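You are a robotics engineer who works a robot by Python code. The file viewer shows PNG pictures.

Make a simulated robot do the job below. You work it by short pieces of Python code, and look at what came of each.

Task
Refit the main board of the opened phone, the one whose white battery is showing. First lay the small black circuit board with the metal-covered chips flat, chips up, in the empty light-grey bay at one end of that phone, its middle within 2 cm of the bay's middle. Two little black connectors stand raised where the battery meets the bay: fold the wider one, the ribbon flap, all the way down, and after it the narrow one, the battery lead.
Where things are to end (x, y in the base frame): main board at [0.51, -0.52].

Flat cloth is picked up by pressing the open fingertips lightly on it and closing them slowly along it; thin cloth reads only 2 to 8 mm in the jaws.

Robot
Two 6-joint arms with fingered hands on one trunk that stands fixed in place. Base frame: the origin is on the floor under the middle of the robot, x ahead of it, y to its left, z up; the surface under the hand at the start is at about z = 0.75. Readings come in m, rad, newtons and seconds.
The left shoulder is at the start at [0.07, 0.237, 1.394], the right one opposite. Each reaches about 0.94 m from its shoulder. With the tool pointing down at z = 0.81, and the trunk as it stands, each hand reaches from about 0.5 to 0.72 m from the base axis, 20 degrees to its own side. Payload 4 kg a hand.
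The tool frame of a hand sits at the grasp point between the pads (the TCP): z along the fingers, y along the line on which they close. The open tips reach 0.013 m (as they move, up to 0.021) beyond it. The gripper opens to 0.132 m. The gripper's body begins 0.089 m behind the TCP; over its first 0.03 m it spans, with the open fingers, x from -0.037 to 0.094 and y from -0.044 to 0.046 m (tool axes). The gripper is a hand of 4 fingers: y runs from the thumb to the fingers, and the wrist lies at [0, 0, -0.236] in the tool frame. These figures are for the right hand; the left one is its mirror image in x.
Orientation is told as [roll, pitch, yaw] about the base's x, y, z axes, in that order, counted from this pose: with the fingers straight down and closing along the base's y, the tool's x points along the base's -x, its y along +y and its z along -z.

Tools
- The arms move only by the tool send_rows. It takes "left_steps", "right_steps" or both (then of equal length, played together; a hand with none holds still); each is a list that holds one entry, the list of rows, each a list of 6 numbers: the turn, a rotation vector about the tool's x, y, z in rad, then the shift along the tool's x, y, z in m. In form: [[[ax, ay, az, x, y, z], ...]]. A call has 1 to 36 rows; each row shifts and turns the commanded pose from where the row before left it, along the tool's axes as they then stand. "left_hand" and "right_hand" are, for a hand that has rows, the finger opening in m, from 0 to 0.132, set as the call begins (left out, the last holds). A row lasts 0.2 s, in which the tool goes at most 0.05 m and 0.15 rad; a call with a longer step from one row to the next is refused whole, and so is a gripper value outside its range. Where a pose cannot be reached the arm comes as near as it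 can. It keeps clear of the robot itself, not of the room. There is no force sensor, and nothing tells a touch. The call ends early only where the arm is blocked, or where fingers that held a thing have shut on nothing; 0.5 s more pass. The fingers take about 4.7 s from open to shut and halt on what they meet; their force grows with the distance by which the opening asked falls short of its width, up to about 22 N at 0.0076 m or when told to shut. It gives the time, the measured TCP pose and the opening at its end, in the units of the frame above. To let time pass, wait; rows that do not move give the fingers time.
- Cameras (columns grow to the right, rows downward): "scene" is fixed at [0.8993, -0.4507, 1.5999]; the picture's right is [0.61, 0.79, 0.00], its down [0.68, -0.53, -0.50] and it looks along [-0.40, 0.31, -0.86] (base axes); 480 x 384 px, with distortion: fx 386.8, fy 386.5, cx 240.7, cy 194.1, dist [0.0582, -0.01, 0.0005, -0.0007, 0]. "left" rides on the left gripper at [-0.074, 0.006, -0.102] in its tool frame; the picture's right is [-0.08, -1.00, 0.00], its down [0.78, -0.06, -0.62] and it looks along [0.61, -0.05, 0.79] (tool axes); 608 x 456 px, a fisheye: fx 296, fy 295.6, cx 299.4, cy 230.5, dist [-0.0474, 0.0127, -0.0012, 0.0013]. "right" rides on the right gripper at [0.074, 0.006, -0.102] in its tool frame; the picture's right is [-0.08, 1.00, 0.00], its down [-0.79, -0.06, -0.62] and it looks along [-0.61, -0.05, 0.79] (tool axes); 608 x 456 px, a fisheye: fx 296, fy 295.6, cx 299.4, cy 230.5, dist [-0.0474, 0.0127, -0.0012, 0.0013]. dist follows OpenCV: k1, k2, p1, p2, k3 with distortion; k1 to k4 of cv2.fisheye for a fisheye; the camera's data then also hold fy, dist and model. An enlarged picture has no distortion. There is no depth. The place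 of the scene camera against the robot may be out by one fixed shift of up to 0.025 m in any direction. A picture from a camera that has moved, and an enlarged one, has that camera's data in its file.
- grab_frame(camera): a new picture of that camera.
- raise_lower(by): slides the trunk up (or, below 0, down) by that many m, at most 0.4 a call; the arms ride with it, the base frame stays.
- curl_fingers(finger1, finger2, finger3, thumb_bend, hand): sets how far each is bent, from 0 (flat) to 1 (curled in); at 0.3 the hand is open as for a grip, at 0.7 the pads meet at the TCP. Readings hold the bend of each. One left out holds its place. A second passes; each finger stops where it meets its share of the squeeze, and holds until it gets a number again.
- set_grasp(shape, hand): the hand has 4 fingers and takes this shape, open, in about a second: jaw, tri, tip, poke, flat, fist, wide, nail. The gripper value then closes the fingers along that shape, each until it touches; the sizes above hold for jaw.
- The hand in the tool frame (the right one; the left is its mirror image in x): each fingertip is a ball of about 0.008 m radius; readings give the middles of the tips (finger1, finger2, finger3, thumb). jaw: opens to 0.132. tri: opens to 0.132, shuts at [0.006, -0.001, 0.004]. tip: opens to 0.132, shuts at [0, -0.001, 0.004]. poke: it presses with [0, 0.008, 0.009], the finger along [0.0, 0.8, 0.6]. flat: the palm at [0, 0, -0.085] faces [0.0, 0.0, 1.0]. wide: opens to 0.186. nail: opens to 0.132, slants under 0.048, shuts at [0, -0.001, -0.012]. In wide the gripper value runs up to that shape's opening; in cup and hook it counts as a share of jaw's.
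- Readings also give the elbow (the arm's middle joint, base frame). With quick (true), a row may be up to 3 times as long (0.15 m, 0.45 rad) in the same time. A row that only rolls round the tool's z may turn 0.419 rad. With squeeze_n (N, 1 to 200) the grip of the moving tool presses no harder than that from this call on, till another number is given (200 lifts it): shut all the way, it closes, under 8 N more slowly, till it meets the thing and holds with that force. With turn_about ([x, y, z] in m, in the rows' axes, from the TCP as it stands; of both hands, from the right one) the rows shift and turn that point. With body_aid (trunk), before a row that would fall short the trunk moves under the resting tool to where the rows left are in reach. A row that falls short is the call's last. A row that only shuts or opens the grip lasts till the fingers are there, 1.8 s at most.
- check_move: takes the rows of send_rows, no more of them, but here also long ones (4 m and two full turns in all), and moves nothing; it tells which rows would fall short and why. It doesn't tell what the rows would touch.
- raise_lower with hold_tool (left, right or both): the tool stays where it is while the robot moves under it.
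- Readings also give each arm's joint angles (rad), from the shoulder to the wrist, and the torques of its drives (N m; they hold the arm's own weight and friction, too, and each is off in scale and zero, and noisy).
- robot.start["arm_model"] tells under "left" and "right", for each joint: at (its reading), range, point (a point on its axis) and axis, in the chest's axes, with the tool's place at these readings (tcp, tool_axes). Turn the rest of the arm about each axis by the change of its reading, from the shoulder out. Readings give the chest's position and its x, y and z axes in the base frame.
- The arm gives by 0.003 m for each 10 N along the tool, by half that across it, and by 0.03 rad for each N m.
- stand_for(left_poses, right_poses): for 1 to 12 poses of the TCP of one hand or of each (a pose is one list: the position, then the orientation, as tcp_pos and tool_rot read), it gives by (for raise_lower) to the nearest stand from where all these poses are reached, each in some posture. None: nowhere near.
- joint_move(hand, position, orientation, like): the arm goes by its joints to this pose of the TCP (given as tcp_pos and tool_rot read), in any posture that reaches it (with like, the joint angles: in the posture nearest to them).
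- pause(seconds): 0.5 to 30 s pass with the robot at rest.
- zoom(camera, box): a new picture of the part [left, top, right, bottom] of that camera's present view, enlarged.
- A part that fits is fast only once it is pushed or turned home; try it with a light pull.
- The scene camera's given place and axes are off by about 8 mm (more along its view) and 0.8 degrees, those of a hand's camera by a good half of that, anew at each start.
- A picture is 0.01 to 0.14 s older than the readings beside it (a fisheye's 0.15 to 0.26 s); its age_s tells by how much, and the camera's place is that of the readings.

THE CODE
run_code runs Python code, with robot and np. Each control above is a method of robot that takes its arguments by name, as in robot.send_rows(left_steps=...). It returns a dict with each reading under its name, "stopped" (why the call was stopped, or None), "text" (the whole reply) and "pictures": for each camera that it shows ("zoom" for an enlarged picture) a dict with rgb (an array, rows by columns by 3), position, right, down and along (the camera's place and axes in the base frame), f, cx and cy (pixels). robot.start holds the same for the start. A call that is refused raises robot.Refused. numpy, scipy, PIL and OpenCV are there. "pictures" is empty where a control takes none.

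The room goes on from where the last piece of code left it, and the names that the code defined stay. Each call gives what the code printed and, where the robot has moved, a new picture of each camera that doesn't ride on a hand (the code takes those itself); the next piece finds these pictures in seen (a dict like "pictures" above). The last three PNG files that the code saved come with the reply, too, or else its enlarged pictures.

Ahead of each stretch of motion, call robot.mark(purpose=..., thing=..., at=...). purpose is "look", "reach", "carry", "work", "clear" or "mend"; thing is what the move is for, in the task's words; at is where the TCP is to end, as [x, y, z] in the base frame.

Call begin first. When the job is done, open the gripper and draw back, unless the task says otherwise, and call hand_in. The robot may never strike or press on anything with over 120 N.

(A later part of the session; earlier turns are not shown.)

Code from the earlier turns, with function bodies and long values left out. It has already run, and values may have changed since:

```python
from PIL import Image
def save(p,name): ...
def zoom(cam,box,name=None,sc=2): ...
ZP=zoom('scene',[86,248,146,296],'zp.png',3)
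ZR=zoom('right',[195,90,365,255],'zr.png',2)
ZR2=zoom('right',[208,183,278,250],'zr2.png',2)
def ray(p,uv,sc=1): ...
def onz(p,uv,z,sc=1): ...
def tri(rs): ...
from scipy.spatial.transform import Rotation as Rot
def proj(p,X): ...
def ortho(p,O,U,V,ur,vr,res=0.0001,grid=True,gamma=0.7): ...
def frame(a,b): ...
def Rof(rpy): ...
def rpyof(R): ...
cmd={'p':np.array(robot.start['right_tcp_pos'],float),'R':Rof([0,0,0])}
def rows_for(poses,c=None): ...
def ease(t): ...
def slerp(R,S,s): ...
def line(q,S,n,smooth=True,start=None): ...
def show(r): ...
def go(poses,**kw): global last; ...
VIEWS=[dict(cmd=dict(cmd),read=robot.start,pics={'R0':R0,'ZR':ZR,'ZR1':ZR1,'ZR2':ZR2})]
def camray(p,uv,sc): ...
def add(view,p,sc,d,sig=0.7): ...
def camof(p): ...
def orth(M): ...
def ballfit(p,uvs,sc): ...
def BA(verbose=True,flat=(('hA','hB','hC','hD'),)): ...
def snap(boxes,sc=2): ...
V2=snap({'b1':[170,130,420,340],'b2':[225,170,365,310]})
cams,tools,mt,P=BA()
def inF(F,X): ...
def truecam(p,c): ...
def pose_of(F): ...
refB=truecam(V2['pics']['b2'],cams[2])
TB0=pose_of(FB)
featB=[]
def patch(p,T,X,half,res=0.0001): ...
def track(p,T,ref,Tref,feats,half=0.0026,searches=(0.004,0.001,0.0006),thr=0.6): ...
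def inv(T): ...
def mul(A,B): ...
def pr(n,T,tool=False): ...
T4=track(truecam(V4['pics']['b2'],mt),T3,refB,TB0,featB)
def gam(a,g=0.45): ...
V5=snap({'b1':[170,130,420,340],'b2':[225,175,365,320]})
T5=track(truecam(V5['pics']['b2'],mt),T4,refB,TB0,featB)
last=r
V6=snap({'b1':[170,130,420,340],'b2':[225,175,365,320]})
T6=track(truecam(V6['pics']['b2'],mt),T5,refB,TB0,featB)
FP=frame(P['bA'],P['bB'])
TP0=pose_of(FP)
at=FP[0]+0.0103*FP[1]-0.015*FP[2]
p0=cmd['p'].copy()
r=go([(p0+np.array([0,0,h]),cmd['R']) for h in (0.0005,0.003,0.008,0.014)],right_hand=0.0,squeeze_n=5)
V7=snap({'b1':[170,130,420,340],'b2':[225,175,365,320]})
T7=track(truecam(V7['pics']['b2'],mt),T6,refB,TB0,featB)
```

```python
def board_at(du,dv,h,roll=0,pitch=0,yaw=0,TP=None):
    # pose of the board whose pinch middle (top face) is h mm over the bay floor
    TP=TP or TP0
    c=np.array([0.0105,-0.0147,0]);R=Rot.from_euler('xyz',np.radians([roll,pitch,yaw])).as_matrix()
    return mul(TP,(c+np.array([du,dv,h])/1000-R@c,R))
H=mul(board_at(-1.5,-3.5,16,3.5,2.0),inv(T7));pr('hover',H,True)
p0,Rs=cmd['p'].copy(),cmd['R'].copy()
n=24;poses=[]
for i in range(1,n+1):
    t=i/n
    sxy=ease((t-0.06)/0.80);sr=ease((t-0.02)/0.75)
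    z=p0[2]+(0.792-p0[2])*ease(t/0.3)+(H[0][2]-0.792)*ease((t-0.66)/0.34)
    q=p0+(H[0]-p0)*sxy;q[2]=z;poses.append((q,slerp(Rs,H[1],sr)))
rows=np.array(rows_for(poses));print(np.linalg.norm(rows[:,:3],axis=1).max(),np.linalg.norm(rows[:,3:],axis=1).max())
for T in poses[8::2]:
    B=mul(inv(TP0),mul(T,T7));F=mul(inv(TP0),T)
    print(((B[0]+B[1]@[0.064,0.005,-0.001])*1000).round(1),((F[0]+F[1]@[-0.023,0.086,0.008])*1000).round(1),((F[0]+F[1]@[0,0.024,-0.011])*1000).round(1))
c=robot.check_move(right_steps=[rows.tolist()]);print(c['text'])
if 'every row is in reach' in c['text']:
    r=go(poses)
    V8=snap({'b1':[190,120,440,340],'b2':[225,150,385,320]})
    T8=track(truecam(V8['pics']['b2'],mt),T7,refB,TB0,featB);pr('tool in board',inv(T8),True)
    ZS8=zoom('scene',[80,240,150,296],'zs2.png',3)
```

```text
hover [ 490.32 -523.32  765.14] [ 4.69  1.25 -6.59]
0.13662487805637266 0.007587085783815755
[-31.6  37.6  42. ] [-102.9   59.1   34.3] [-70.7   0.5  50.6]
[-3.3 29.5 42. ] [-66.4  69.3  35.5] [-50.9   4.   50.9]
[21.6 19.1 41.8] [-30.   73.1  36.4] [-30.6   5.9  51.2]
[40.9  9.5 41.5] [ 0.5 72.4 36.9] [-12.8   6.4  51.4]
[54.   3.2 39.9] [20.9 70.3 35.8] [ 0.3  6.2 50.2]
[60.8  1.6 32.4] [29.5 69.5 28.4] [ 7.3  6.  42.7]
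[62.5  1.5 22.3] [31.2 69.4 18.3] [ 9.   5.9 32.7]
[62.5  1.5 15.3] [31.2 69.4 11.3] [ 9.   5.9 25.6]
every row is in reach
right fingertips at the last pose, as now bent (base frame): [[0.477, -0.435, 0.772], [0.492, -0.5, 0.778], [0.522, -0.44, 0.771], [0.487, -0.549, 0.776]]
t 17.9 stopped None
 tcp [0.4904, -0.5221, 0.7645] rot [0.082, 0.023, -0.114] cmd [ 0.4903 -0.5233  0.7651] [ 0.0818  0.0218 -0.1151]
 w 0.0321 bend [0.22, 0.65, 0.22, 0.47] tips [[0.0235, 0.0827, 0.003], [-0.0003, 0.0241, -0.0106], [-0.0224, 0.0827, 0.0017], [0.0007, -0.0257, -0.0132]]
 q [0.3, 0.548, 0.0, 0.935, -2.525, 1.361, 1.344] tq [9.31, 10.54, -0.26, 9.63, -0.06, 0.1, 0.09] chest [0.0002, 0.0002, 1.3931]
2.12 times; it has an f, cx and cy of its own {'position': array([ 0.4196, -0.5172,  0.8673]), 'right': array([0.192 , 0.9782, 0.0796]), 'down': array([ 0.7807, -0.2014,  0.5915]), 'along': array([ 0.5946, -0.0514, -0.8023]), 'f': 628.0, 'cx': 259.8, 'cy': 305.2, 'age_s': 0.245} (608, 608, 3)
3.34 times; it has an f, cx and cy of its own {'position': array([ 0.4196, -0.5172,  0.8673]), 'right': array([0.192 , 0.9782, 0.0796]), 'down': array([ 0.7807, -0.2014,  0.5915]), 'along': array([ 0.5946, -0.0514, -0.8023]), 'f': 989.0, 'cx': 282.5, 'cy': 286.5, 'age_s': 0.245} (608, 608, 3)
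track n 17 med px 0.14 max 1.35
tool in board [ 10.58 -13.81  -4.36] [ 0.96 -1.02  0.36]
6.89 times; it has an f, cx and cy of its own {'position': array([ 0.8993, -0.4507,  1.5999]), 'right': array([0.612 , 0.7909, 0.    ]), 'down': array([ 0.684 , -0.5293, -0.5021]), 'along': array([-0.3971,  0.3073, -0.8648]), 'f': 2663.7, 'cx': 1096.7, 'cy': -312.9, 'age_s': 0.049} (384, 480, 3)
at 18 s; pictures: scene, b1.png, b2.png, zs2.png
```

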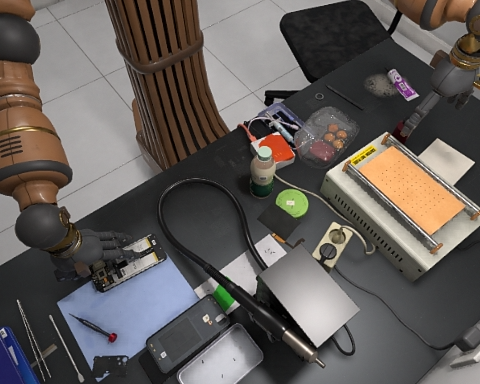

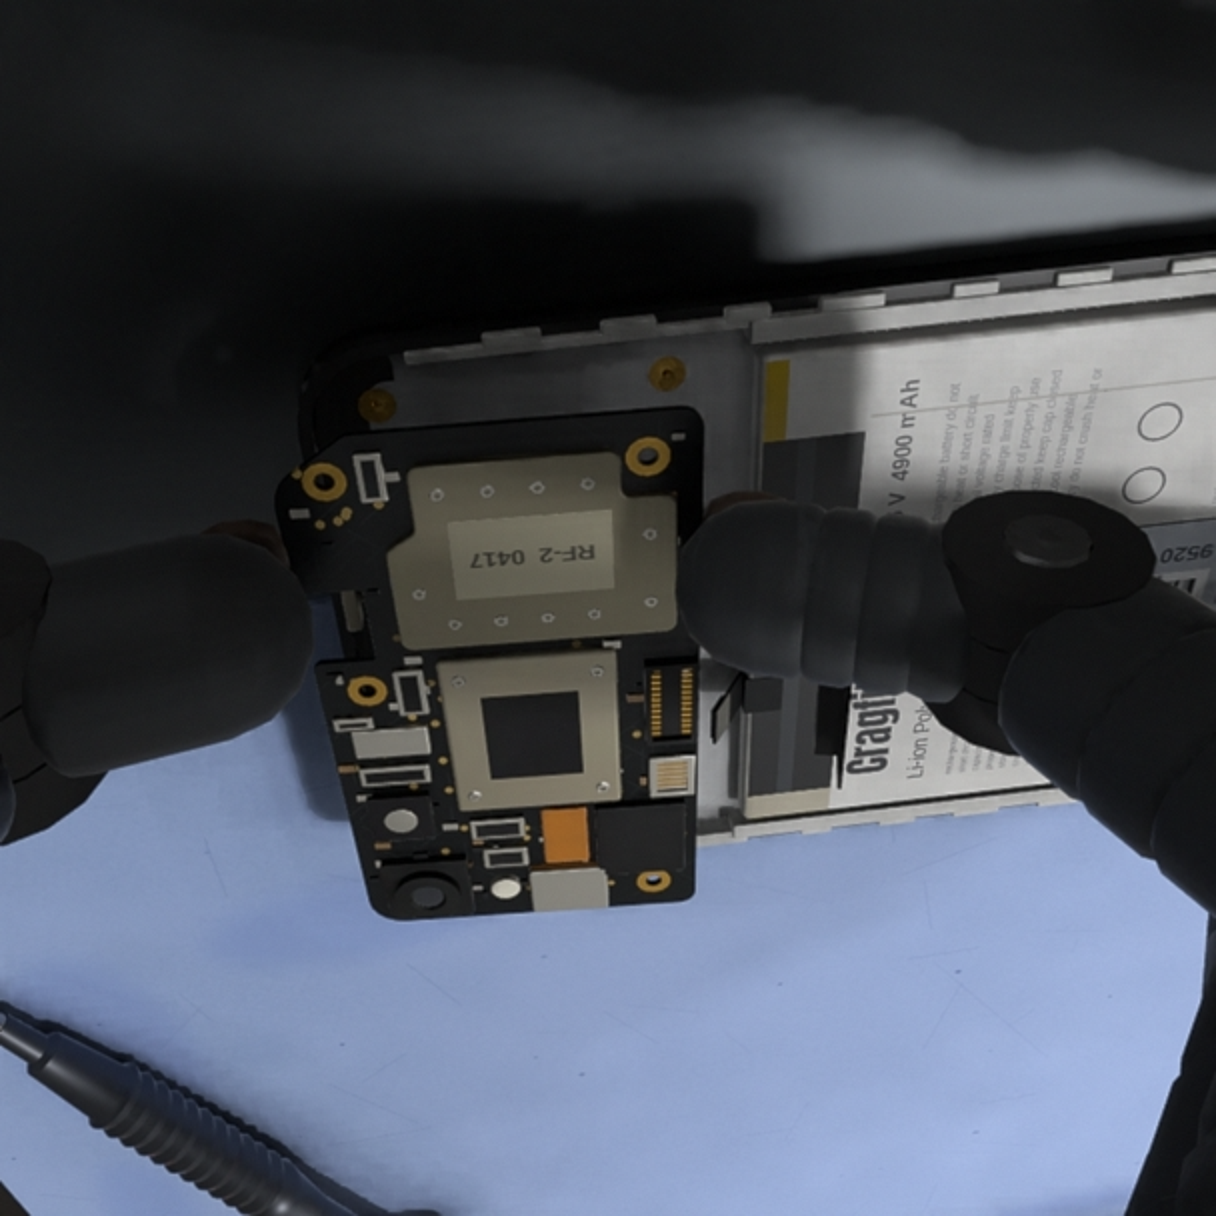

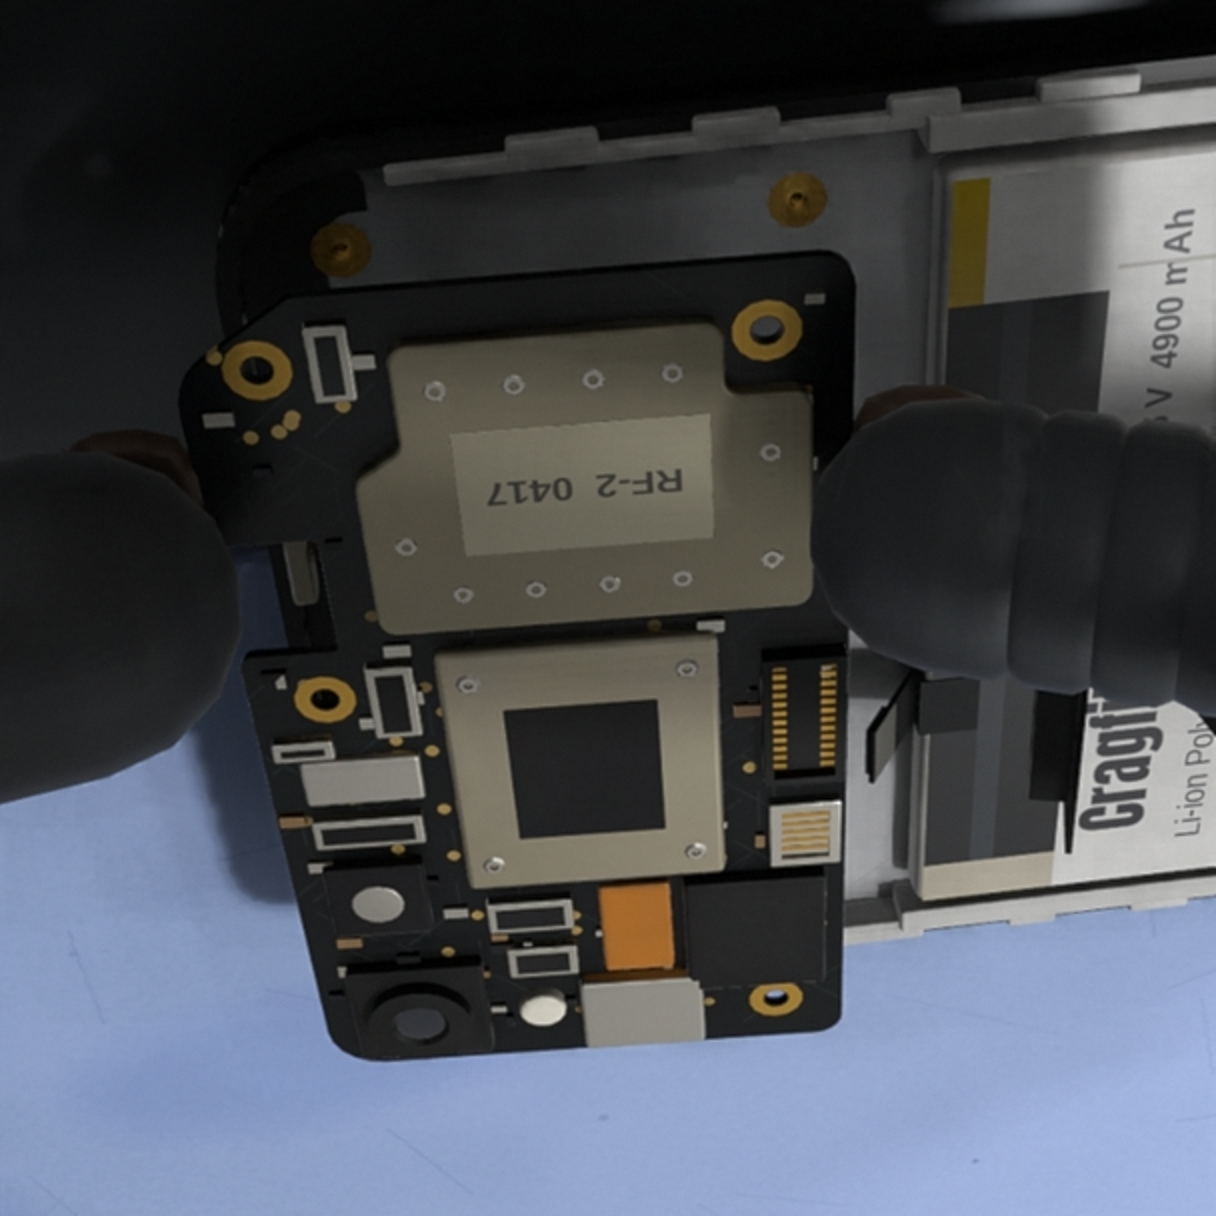

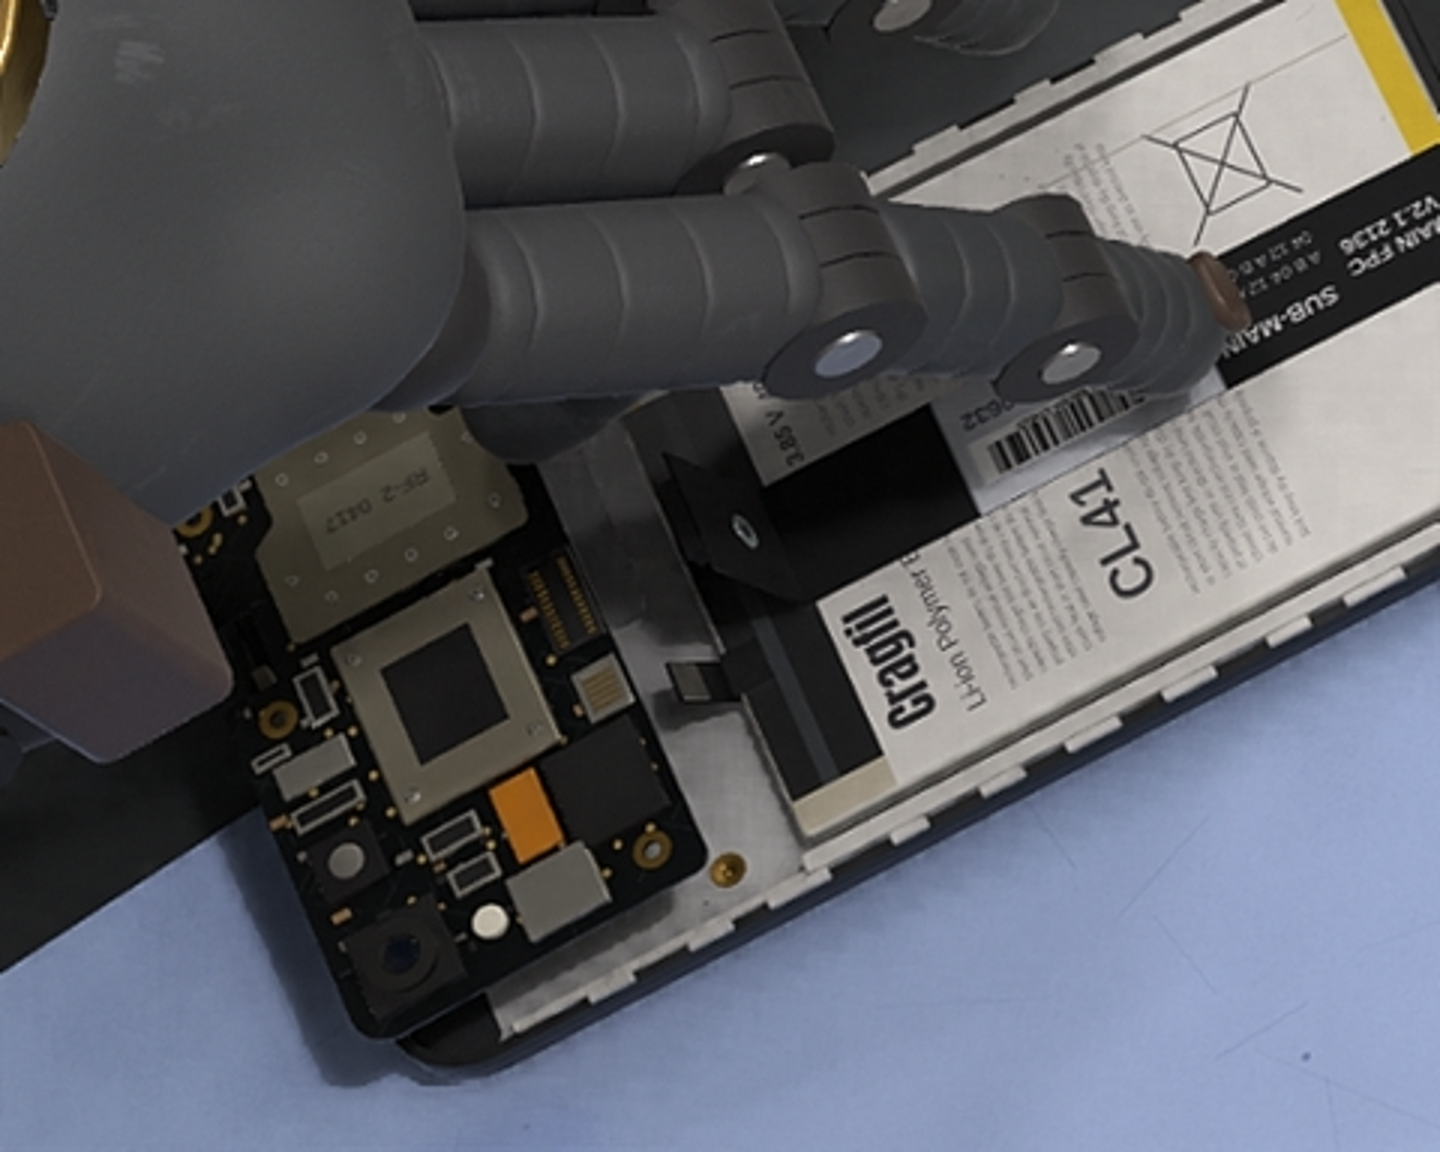

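```python
VIEWS.append(V8)
add(3,V8['pics']['b2'],2,{'bA':(797,199),'bC':(341,249),'yel':(953,182),'yel2':(984,304),'beige':(1054,853),'flapT2':(1069,852),'leadT1':(874,725),'leadT2':(873,782),'tape':(1109,291)})
add(0,ZR2,2,{'tape':(912,410)});add('s',ZP,3,{'tape':(688,241)})
add(3,V8['pics']['b1'],2,{'o1':(1160,421),'o2':(1143,485)})
add(0,ZR,2,{'o1':(691,881),'o2':(690,917)});add('s',ZP,3,{'o1':(1006,109),'o2':(1037,174)})
cams,tools,mt,P=BA()
FB=frame(P['hA'],P['hB']);FP=frame(P['bA'],P['bB']);TP0=pose_of(FP);TB0=pose_of(FB)
refB=truecam(V2['pics']['b2'],cams[2])
uvh=[((874,174),0),((893,984),0),((282,215),0),((360,610),0),((487,241),1.2),((763,222),1.2),((879,317),1.2),((882,446),1.2),((454,427),1.2),((521,485),1.2),((777,468),1.2),((527,594),1.2),((783,577),1.2),((558,814),1.2),((796,801),1.2),((600,360),1.2),((745,352),1.2),((305,287),0)]
featB=[TB0[1].T@(onz(refB,uv,FB[0][2]+h/1000,2)-TB0[0]) for uv,h in uvh]
for k in P: print(k,inF(FB if k[0] in 'chr' and k[:2] not in('hi','ri') else FP,P[k]).round(1))
T8=track(truecam(V8['pics']['b2'],mt),T7,refB,TB0,featB);pr('tool in board',inv(T8),True)
Bw=mul(tools[3],T8)
CORN={'A':[-0.0045,0.005,0],'B':[0.064,0.005,0],'C':[0,-0.0343,0],'D':[0.062,-0.0343,0],'sock':[0.041,0.0048,0.0013],'mid':[0.0105,-0.0147,0]}
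def report(B):
    pr('board in phone',B)
    for k,c in CORN.items(): x=B[0]+B[1]@c;print('  ',k,(x*1000).round(1),'off',((x-c)*1000).round(1))
report(mul(inv(TP0),Bw))
sc8=truecam(ZS8,cams['s']);h8=truecam(V8['pics']['b2'],cams[3])
for n,a,b in [('hB',(651,849),(776,999)),('hD',(277,719),(324,699))]:
    x,e=tri([ray(sc8,a,3),ray(h8,b,2)]);print(n,inF(FP,x).round(1),e,inF(FP,Bw[0]+Bw[1]@(TB0[1].T@(P[n]-TB0[0]))).round(1))
zl=zoom('right',[322,245,372,290]);Image.fromarray(gam(zl['rgb'],0.5)).resize((1216,1216),Image.BICUBIC).save('zl.png')
```

```text
cost 33.306389785709385 scene [ 0.0145 -0.0029 -0.0048 -0.0015  0.0002 -0.0151] mount [-0.0045  0.0009  0.001  -0.002   0.0069  0.0043] sd [0.0006 0.0005 0.0009 0.002  0.0031 0.0038]
0 [-0.0008  0.0001 -0.0001 -0.0001  0.0002  0.0001]
1 [-0.0003 -0.0002 -0.0002  0.0016  0.0018 -0.0026]
2 [ 0.0018  0.0011 -0.0001 -0.0008 -0.0008  0.003 ]
3 [ 0.0001 -0.001   0.0005 -0.0002  0.0003 -0.0002]
bA [ 0.484  -0.504   0.7526] [0.0005 0.0005 0.001 ]
bB [ 0.543  -0.5108  0.7528] [0.0006 0.0007 0.001 ]
bC [ 0.4805 -0.5331  0.7527] [0.0005 0.0005 0.001 ]
bD [ 0.5062 -0.536   0.7528] [0.0006 0.0006 0.001 ]
beige [ 0.5435 -0.4913  0.7567] [0.0006 0.0007 0.001 ]
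c1 [ 0.3942 -0.4905  0.7505] [0.0005 0.0005 0.0009]
c2 [ 0.3956 -0.4786  0.7505] [0.0005 0.0005 0.0009]
c3 [ 0.4056 -0.4798  0.7505] [0.0005 0.0005 0.0009]
c4 [ 0.4042 -0.4917  0.7505] [0.0005 0.0005 0.0009]
e1 [ 0.496  -0.3983  0.7563] [0.0008 0.0007 0.0011]
e2 [ 0.5024 -0.3876  0.7561] [0.0009 0.0008 0.0011]
e3 [ 0.5351 -0.3919  0.7568] [0.0009 0.0008 0.0011]
e4 [ 0.5236 -0.4076  0.7567] [0.0008 0.0008 0.0011]
flapT1 [ 0.508  -0.4932  0.7755] [0.0006 0.0006 0.001 ]
flapT2 [ 0.523  -0.4949  0.776 ] [0.0006 0.0007 0.001 ]
hA [ 0.3835 -0.5163  0.7493] [0.0005 0.0005 0.0009]
hB [ 0.3905 -0.4572  0.7493] [0.0006 0.0005 0.0009]
hC [ 0.4126 -0.5197  0.7493] [0.0005 0.0005 0.0009]
hD [ 0.4156 -0.4942  0.7493] [0.0005 0.0005 0.0009]
hinge1 [ 0.5088 -0.4872  0.7567] [0.0006 0.0006 0.001 ]
hinge2 [ 0.524  -0.4889  0.7566] [0.0006 0.0007 0.001 ]
lab1 [ 0.5111 -0.4679  0.7568] [0.0006 0.0006 0.001 ]
leadT1 [ 0.5222 -0.5048  0.7612] [0.0006 0.0007 0.001 ]
leadT2 [ 0.5275 -0.5054  0.7613] [0.0006 0.0007 0.001 ]
o1 [ 0.4994 -0.4547  0.7566] [0.0006 0.0006 0.001 ]
o2 [ 0.5071 -0.4556  0.7566] [0.0006 0.0006 0.001 ]
r1 [ 0.3844 -0.5087  0.7506] [0.0005 0.0005 0.0009]
r2 [ 0.4071 -0.5063  0.7505] [0.0005 0.0005 0.0009]
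ring [ 0.5159 -0.4908  0.7649] [0.0006 0.0006 0.001 ]
tape [ 0.4932 -0.4853  0.7565] [0.0006 0.0006 0.001 ]
yel [ 0.4831 -0.4948  0.7565] [0.0005 0.0005 0.001 ]
yel2 [ 0.4921 -0.4935  0.7566] [0.0005 0.0006 0.001 ]
[]
bA [0. 0. 0.]
bB [59.4 -0.   0.1]
bC [ -0.1 -29.3   0.1]
bD [ 25.7 -29.3   0.1]
beige [57.7 19.5  4. ]
c1 [26.8 -7.6  1.2]
c2 [38.8 -7.6  1.1]
c3 [ 38.8 -17.7   1.2]
c4 [ 26.8 -17.6   1.1]
e1 [ -0.2 106.4   3.7]
e2 [  5.  117.7   3.4]
e3 [ 37.9 117.3   4.1]
e4 [ 28.3 100.4   4.1]
flapT1 [22.6 13.5 22.9]
flapT2 [37.7 13.5 23.4]
hA [0. 0. 0.]
hB [59.5 -0.  -0.1]
hC [ -0.  -29.3  -0. ]
hD [ 25.7 -29.3  -0.1]
hinge1 [22.7 19.6  4.1]
hinge2 [38.  19.6  4. ]
lab1 [22.8 39.   4.1]
leadT1 [38.1  3.7  8.5]
leadT2 [43.4  3.6  8.6]
o1 [ 9.7 50.8  3.9]
o2 [17.4 50.7  3.9]
r1 [ 7.6 -0.   1.2]
r2 [ 12.7 -22.2   1.2]
ring [30.2 16.8 12.2]
tape [ 7.  19.6  3.8]
yel [-1.9  9.1  3.9]
yel2 [ 6.9 11.4  3.9]
track n 17 med px 0.14 max 1.35
tool in board [  9.98 -13.48  -3.84] [ 0.95 -1.02 -0.  ]
board in phone [-0.63 -4.82 16.9 ] [3.67 2.21 0.15]
   A [-5.1  0.2 17.4] off [-0.6 -4.8 17.4]
   B [63.3  0.3 14.8] off [-0.7 -4.7 14.8]
   C [ -0.6 -39.   14.7] off [-0.6 -4.7 14.7]
   D [ 61.3 -38.9  12.3] off [-0.7 -4.6 12.3]
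   sock [40.4 -0.  16.9] off [-0.6 -4.8 15.6]
   mid [  9.9 -19.5  15.6] off [-0.6 -4.8 15.6]
hB [59.2 -4.6 14.3] [np.float64(0.00013280023827466346), np.float64(0.0001328002382747433)] [58.8 -4.7 14.6]
hD [ 25.4 -33.9  13.5] [np.float64(0.0001488323761144662), np.float64(0.00014883237611433862)] [ 25.1 -33.9  14. ]
7.66 times; it has an f, cx and cy of its own {'position': array([ 0.4196, -0.5172,  0.8673]), 'right': array([0.192 , 0.9782, 0.0796]), 'down': array([ 0.7807, -0.2014,  0.5915]), 'along': array([ 0.5946, -0.0514, -0.8023]), 'f': 2268.1, 'cx': -72.8, 'cy': 10.6, 'age_s': 0.245} (608, 608, 3)
at 18 s; pictures: zl.png
```

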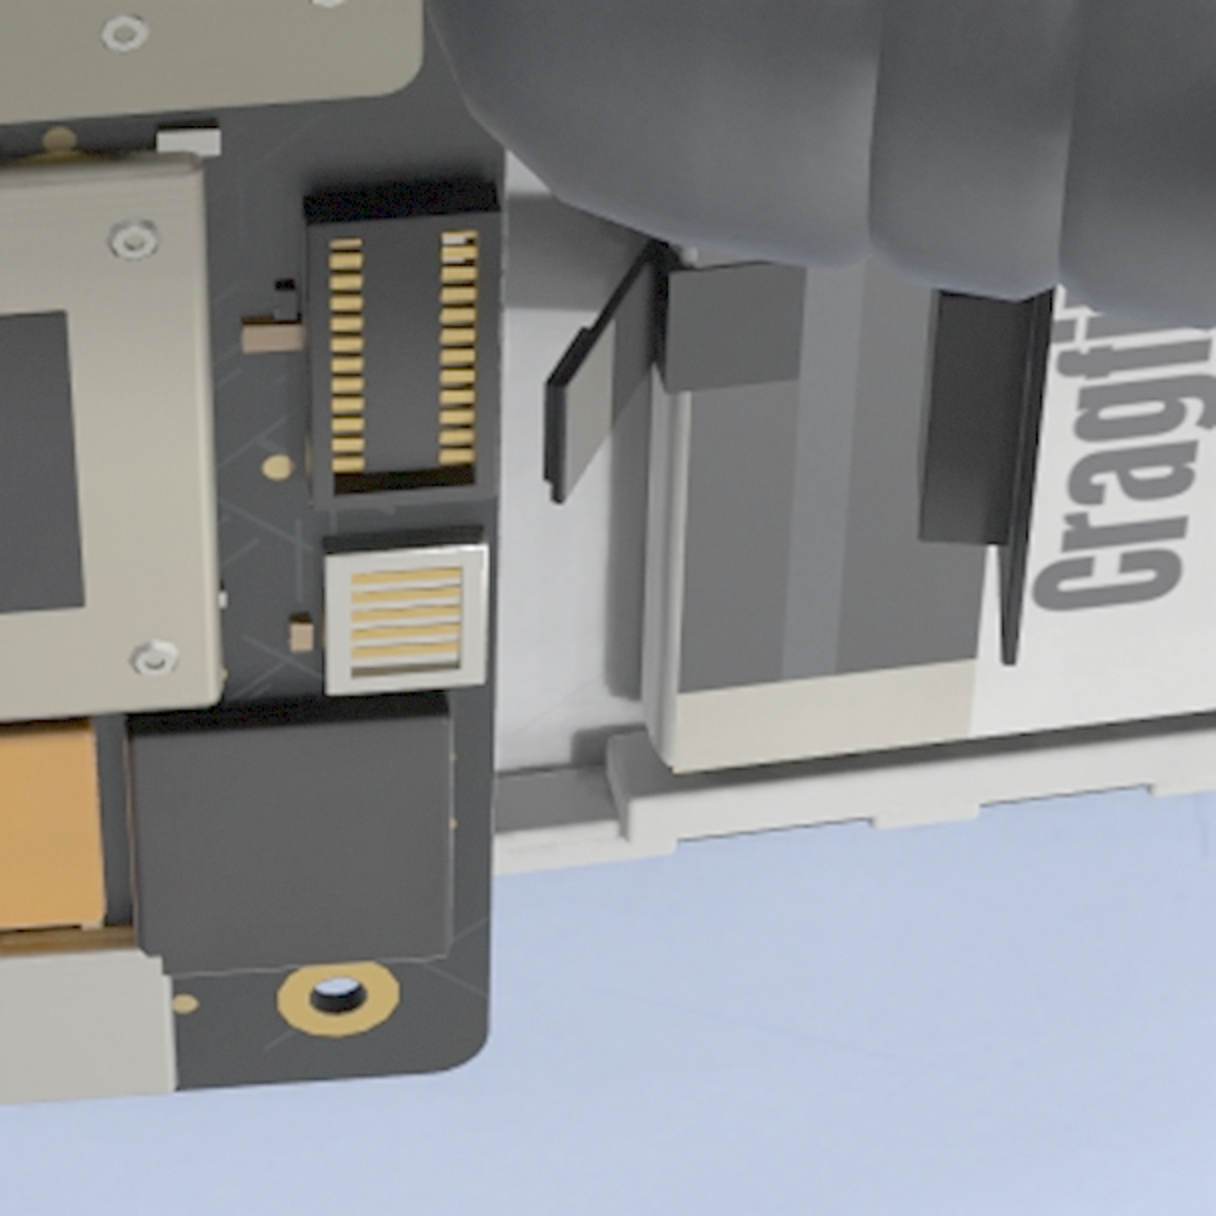

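```python
refP=truecam(V8['pics']['b1'],cams[3])
featP=[TP0[1].T@(onz(refP,uv,FP[0][2]+h/1000,2)-TP0[0]) for uv,h in [((908,400),3.9),((903,455),3.9),((778,440),3.9),((778,366),3.9),((864,432),3.9),((1160,421),3.9),((870,760),4),((872,722),4),((915,760),4),((822,798),4),((755,806),4),((1000,440),3.9),((1050,420),3.9),((960,420),3.9),((960,758),4),((1090,400),3.9),((667,373),0),((377,405),0)]]
def meas(Tt_guess,Tb_guess,boxes={'b1':[190,120,440,340],'b2':[225,150,385,320]}):
    V=snap(boxes)
    Tp=track(truecam(V['pics']['b1'],mt),inv(Tt_guess),refP,TP0,featP)
    Tb=track(truecam(V['pics']['b2'],mt),Tb_guess,refB,TB0,featB)
    Tt=inv(Tp);pr('tool in phone',Tt,True);pr('tool in board',inv(Tb),True);report(mul(Tt,Tb))
    for t in last['right_fingertips']: print('  tip',((Tt[0]+Tt[1]@t)*1000).round(1))
    return V,Tt,Tb
Tt8=mul(inv(TP0),tools[3]);pr('tool in phone',Tt8,True)
d=np.array([0.0004,0.0012,-0.0055])
r=go(line(cmd['p']+TP0[1]@d,cmd['R'],6),right_hand=0.029)
V9,Tt9,T9=meas((Tt8[0]+d,Tt8[1]),T8)
ZS9=zoom('scene',[80,240,150,296],'zs2.png',3)
```

```text
tool in phone [  9.19 -17.99  11.83] [4.62 1.19 0.08]
t 19.3 stopped None
 tcp [0.4918, -0.5229, 0.7603] rot [0.082, 0.02, -0.115] cmd [ 0.4909 -0.5222  0.7596] [ 0.0818  0.0218 -0.1151]
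 w 0.032 bend [0.22, 0.66, 0.22, 0.5] tips [[0.0235, 0.0827, 0.003], [-0.0002, 0.0227, -0.011], [-0.023, 0.0832, 0.0025], [0.0005, -0.0266, -0.0117]]
 q [0.311, 0.541, 0.0, 0.908, -2.531, 1.346, 1.332] tq [9.2, 9.75, -0.24, 8.97, 0.12, 0.03, 0.03] chest [-0.0, 0.0003, 1.3931]
2.12 times; it has an f, cx and cy of its own {'position': array([ 0.4196, -0.5172,  0.8627]), 'right': array([0.1901, 0.9783, 0.0828]), 'down': array([ 0.7793, -0.2017,  0.5932]), 'along': array([ 0.5971, -0.0483, -0.8008]), 'f': 628.0, 'cx': 259.8, 'cy': 305.2, 'age_s': 0.238} (608, 608, 3)
3.34 times; it has an f, cx and cy of its own {'position': array([ 0.4196, -0.5172,  0.8627]), 'right': array([0.1901, 0.9783, 0.0828]), 'down': array([ 0.7793, -0.2017,  0.5932]), 'along': array([ 0.5971, -0.0483, -0.8008]), 'f': 989.0, 'cx': 282.5, 'cy': 286.5, 'age_s': 0.238} (608, 608, 3)
track n 15 med px 0.03 max 1.01
track n 17 med px 0.18 max 1.3
tool in phone [  9.5  -17.79   6.2 ] [4.65 1.18 0.09]
tool in board [ 10.   -12.8   -3.72] [-2.6  -1.12 -0.02]
board in phone [-0.34 -5.6  11.9 ] [7.26 2.29 0.26]
   A [-4.8 -0.7 12.7] off [-0.3 -5.7 12.7]
   B [63.6 -0.4 10. ] off [-0.4 -5.4 10. ]
   C [ -0.4 -39.6   7.6] off [-0.4 -5.3  7.6]
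   D [ 61.6 -39.4   5.1] off [-0.4 -5.1  5.1]
   sock [40.7 -0.8 12.2] off [-0.3 -5.6 10.9]
   mid [ 10.1 -20.1   9.6] off [-0.4 -5.4  9.6]
  tip [-14.   64.8  10.4]
  tip [ 9.9  3.9 19. ]
  tip [32.5 65.4 10. ]
  tip [  9.2 -45.3  15.7]
6.89 times; it has an f, cx and cy of its own {'position': array([ 0.8993, -0.4507,  1.5999]), 'right': array([0.612 , 0.7909, 0.    ]), 'down': array([ 0.684 , -0.5293, -0.5021]), 'along': array([-0.3971,  0.3073, -0.8648]), 'f': 2663.7, 'cx': 1096.7, 'cy': -312.9, 'age_s': 0.042} (384, 480, 3)
at 19 s; pictures: scene, b1.png, b2.png, zs2.png
```

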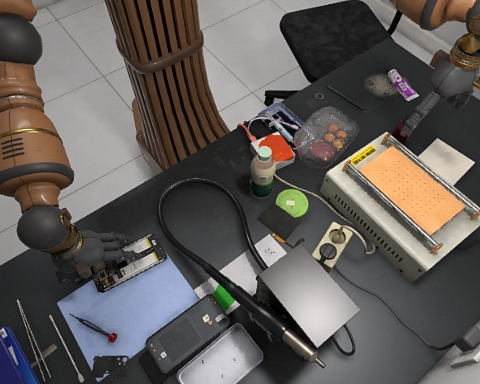

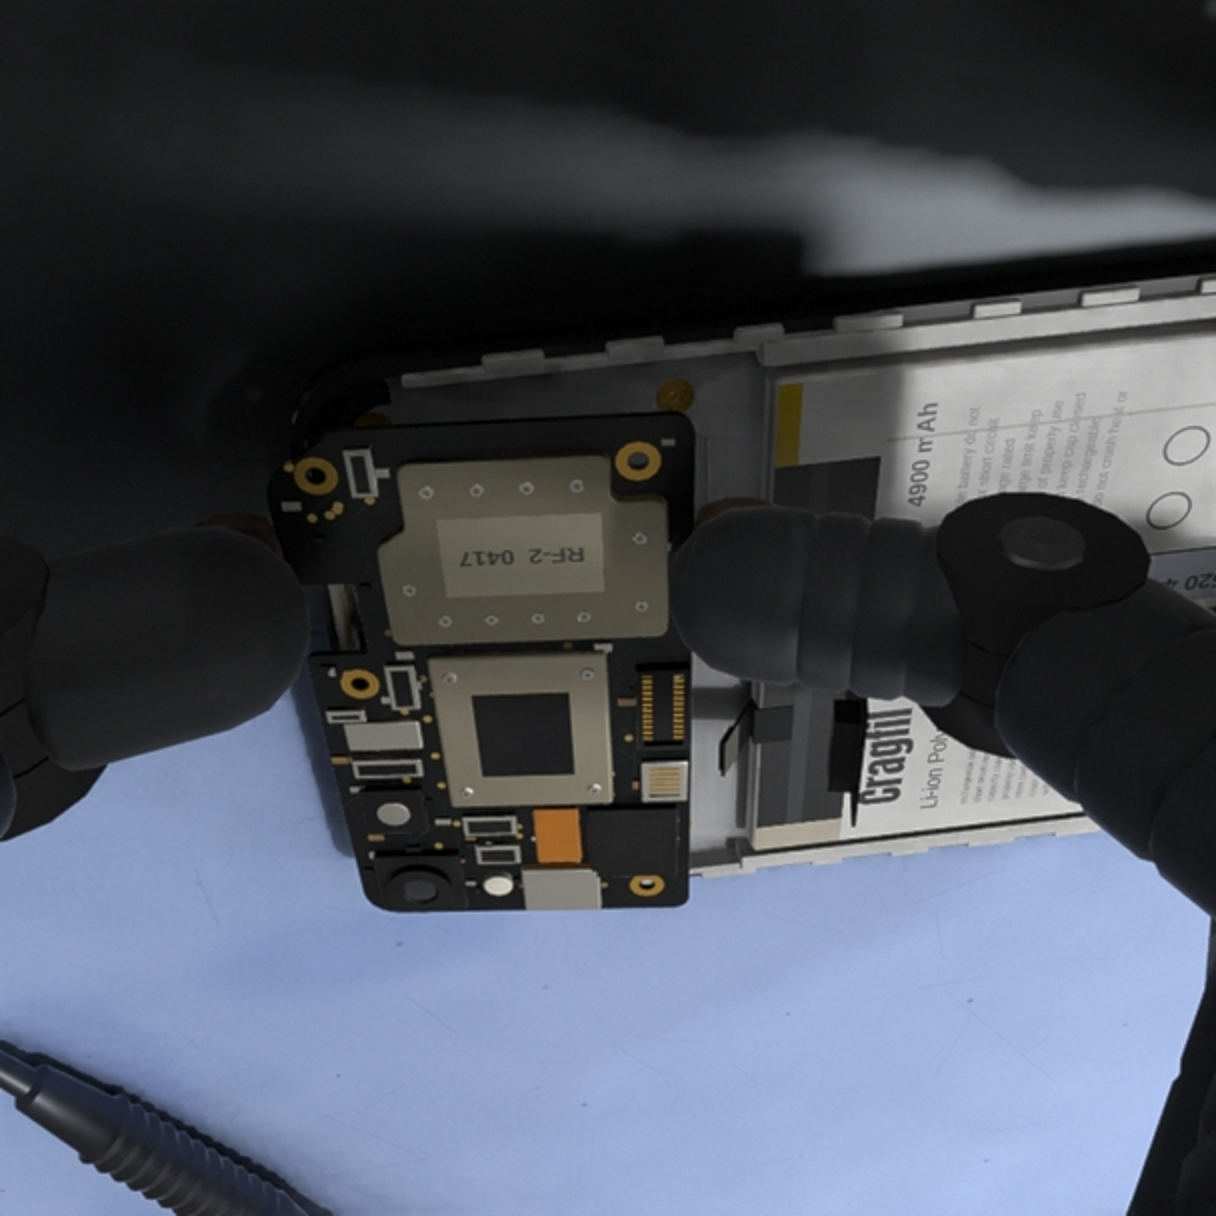

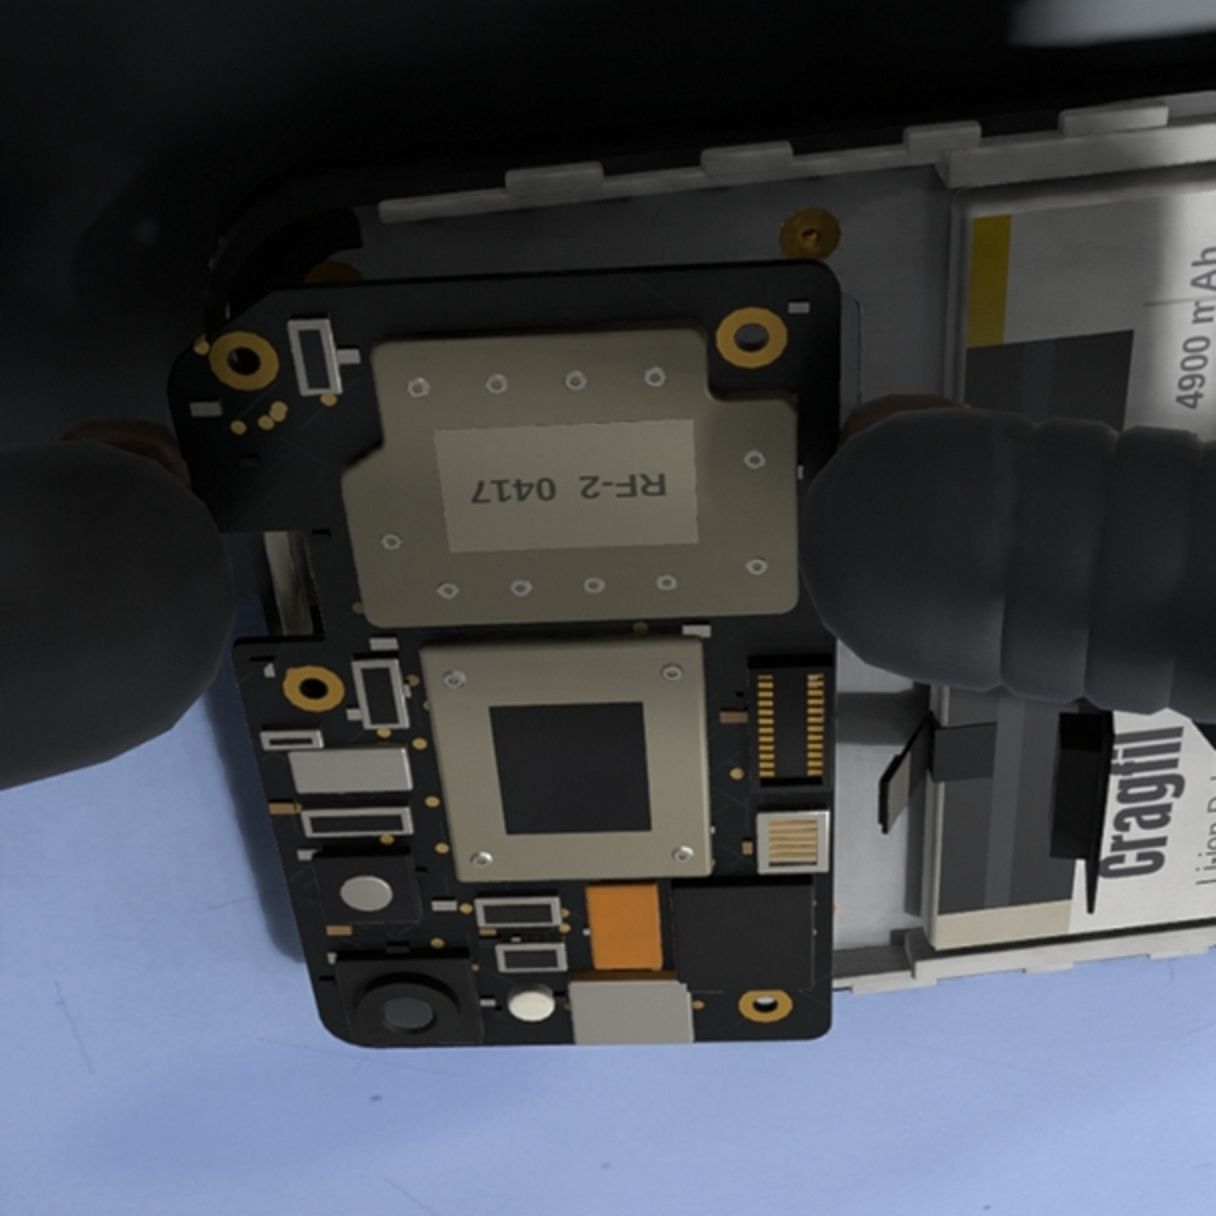

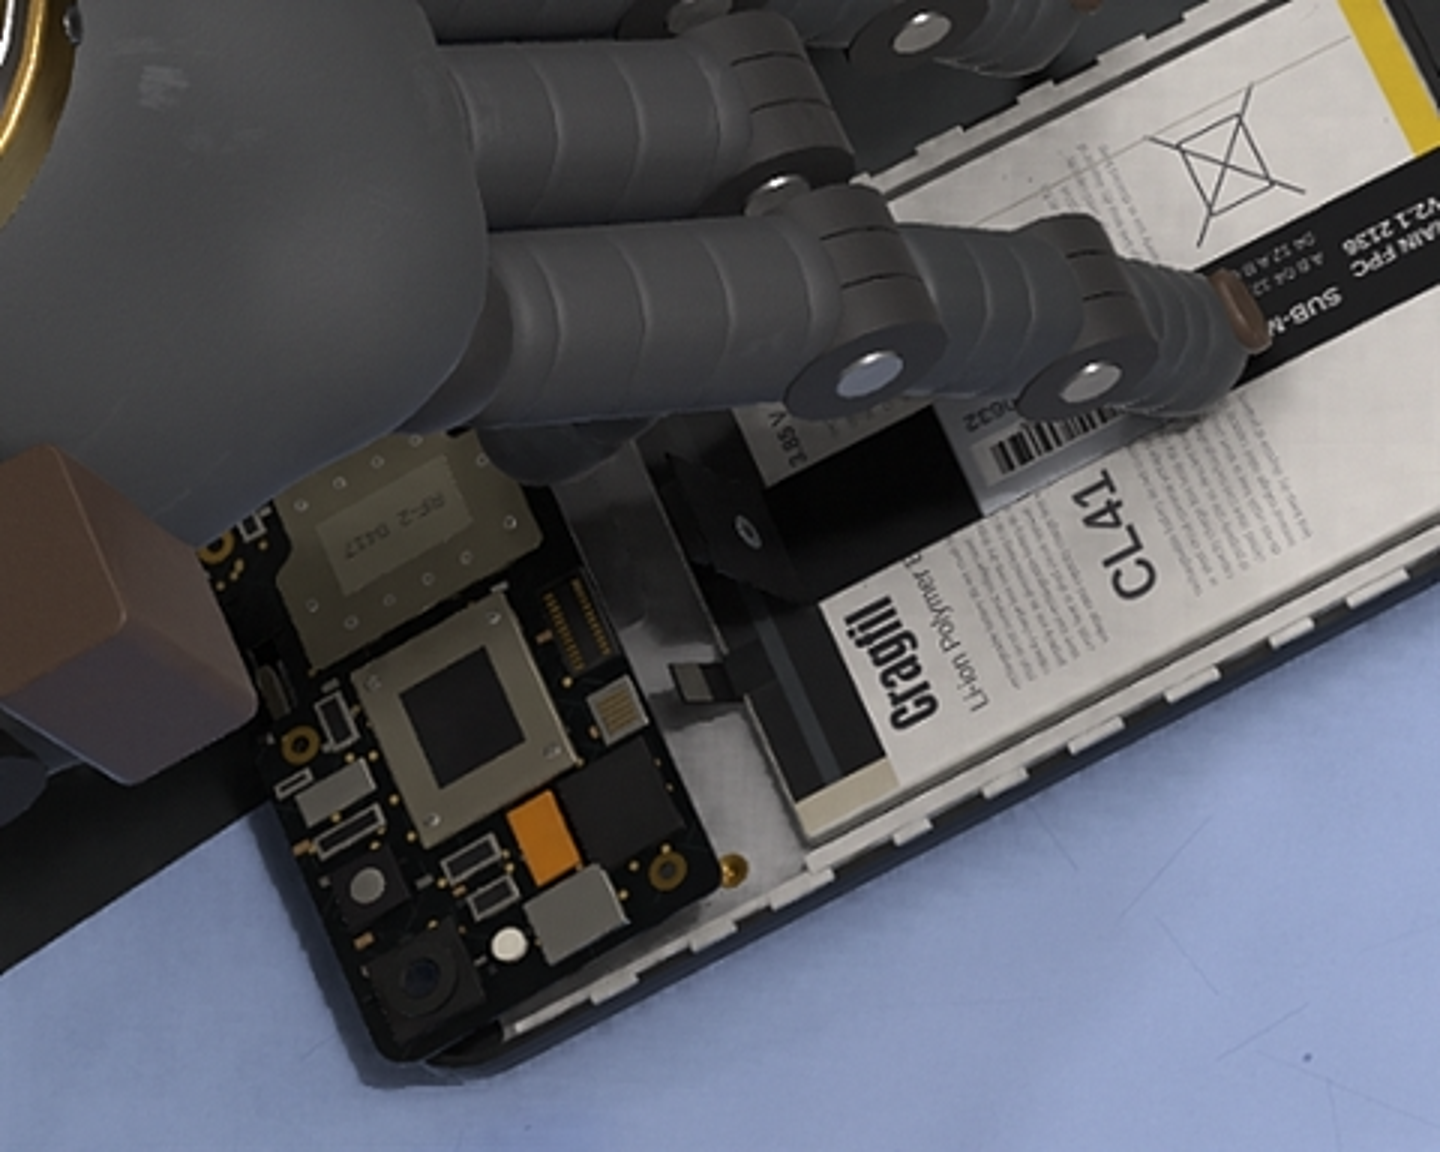

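```python
def delta_phone(Tt,piv,rpy_deg,d,TP=None):
    # command that turns the tool about a point of the phone frame and shifts it
    TP=TP or TP0
    R=Rot.from_euler('xyz',np.radians(rpy_deg)).as_matrix();piv=np.array(piv)/1000
    dp=piv+R@(Tt[0]-piv)+np.array(d)/1000-Tt[0]
    return (cmd['p']+TP[1]@dp,TP[1]@R@TP[1].T@cmd['R']),(Tt[0]+dp,R@Tt[1])
C,Tg=delta_phone(Tt9,(61,-39.4,4.3),(1.1,-1.6,-0.2),(0.2,2.1,0.1))
report(mul(Tg,T9));print((Tg[0]+Tg[1]@last['right_fingertips'][2])*1000)
r=go(line(*C,4))
V10,Tt10,T10=meas(Tg,T9)
ZS10=zoom('scene',[80,240,150,296],'zs2.png',3)
```

```text
board in phone [-0.22 -3.44 10.93] [8.35 0.68 0.1 ]
   A [-4.7  1.5 11.7] off [-0.2 -3.5 11.7]
   B [63.8  1.6 10.9] off [-0.2 -3.4 10.9]
   C [ -0.2 -37.4   6. ] off [-0.2 -3.1  6. ]
   D [ 61.8 -37.3   5.2] off [-0.2 -3.   5.2]
   sock [40.8  1.2 12.4] off [-0.2 -3.6 11.1]
   mid [ 10.3 -18.    8.7] off [-0.2 -3.3  8.7]
[32.8174 67.4478 11.2903]
t 20.6 stopped None
 tcp [0.4907, -0.519, 0.7577] rot [0.101, -0.009, -0.114] cmd [ 0.4913 -0.52    0.7587] [ 0.101  -0.0061 -0.1181]
 w 0.0319 bend [0.22, 0.66, 0.22, 0.5] tips [[0.0235, 0.0827, 0.003], [-0.0001, 0.0237, -0.0106], [-0.023, 0.0832, 0.0025], [0.0005, -0.0266, -0.0117]]
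 q [0.284, 0.548, 0.0, 0.932, -2.492, 1.318, 1.33] tq [9.36, 10.56, -0.19, 9.4, 0.01, 0.03, 0.08] chest [0.0002, 0.0002, 1.393]
2.12 times; it has an f, cx and cy of its own {'position': array([ 0.416 , -0.5156,  0.8599]), 'right': array([0.1894, 0.9766, 0.1019]), 'down': array([ 0.7601, -0.2115,  0.6144]), 'along': array([ 0.6216, -0.0389, -0.7824]), 'f': 628.0, 'cx': 259.8, 'cy': 305.2, 'age_s': 0.235} (608, 608, 3)
3.34 times; it has an f, cx and cy of its own {'position': array([ 0.416 , -0.5156,  0.8599]), 'right': array([0.1894, 0.9766, 0.1019]), 'down': array([ 0.7601, -0.2115,  0.6144]), 'along': array([ 0.6216, -0.0389, -0.7824]), 'f': 989.0, 'cx': 282.5, 'cy': 286.5, 'age_s': 0.235} (608, 608, 3)
track n 14 med px 0.03 max 2.06
track n 17 med px 0.17 max 0.98
tool in phone [ 10.02 -14.83   4.52] [ 5.82 -0.16  0.17]
tool in board [ 10.   -13.3   -3.58] [-0.81 -1.16 -0.02]
board in phone [ 0.04 -2.09  9.78] [6.63 0.99 0.32]
   A [-4.5  2.9 10.4] off [ 0.  -2.1 10.4]
   B [64.   3.2  9.3] off [ 0.  -1.8  9.3]
   C [  0.2 -36.2   5.8] off [ 0.2 -1.9  5.8]
   D [ 62.2 -35.8   4.8] off [ 0.2 -1.5  4.8]
   sock [41.   2.8 10.9] off [ 0.  -2.   9.6]
   mid [ 10.6 -16.6   7.9] off [ 0.1 -1.9  7.9]
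  tip [-13.7  67.7   9.9]
  tip [10.   7.7 17.5]
  tip [32.8 68.3 10.5]
  tip [  9.6 -42.5  13.5]
6.89 times; it has an f, cx and cy of its own {'position': array([ 0.8993, -0.4507,  1.5999]), 'right': array([0.612 , 0.7909, 0.    ]), 'down': array([ 0.684 , -0.5293, -0.5021]), 'along': array([-0.3971,  0.3073, -0.8648]), 'f': 2663.7, 'cx': 1096.7, 'cy': -312.9, 'age_s': 0.04} (384, 480, 3)
at 21 s; pictures: scene, b1.png, b2.png, zs2.png
```

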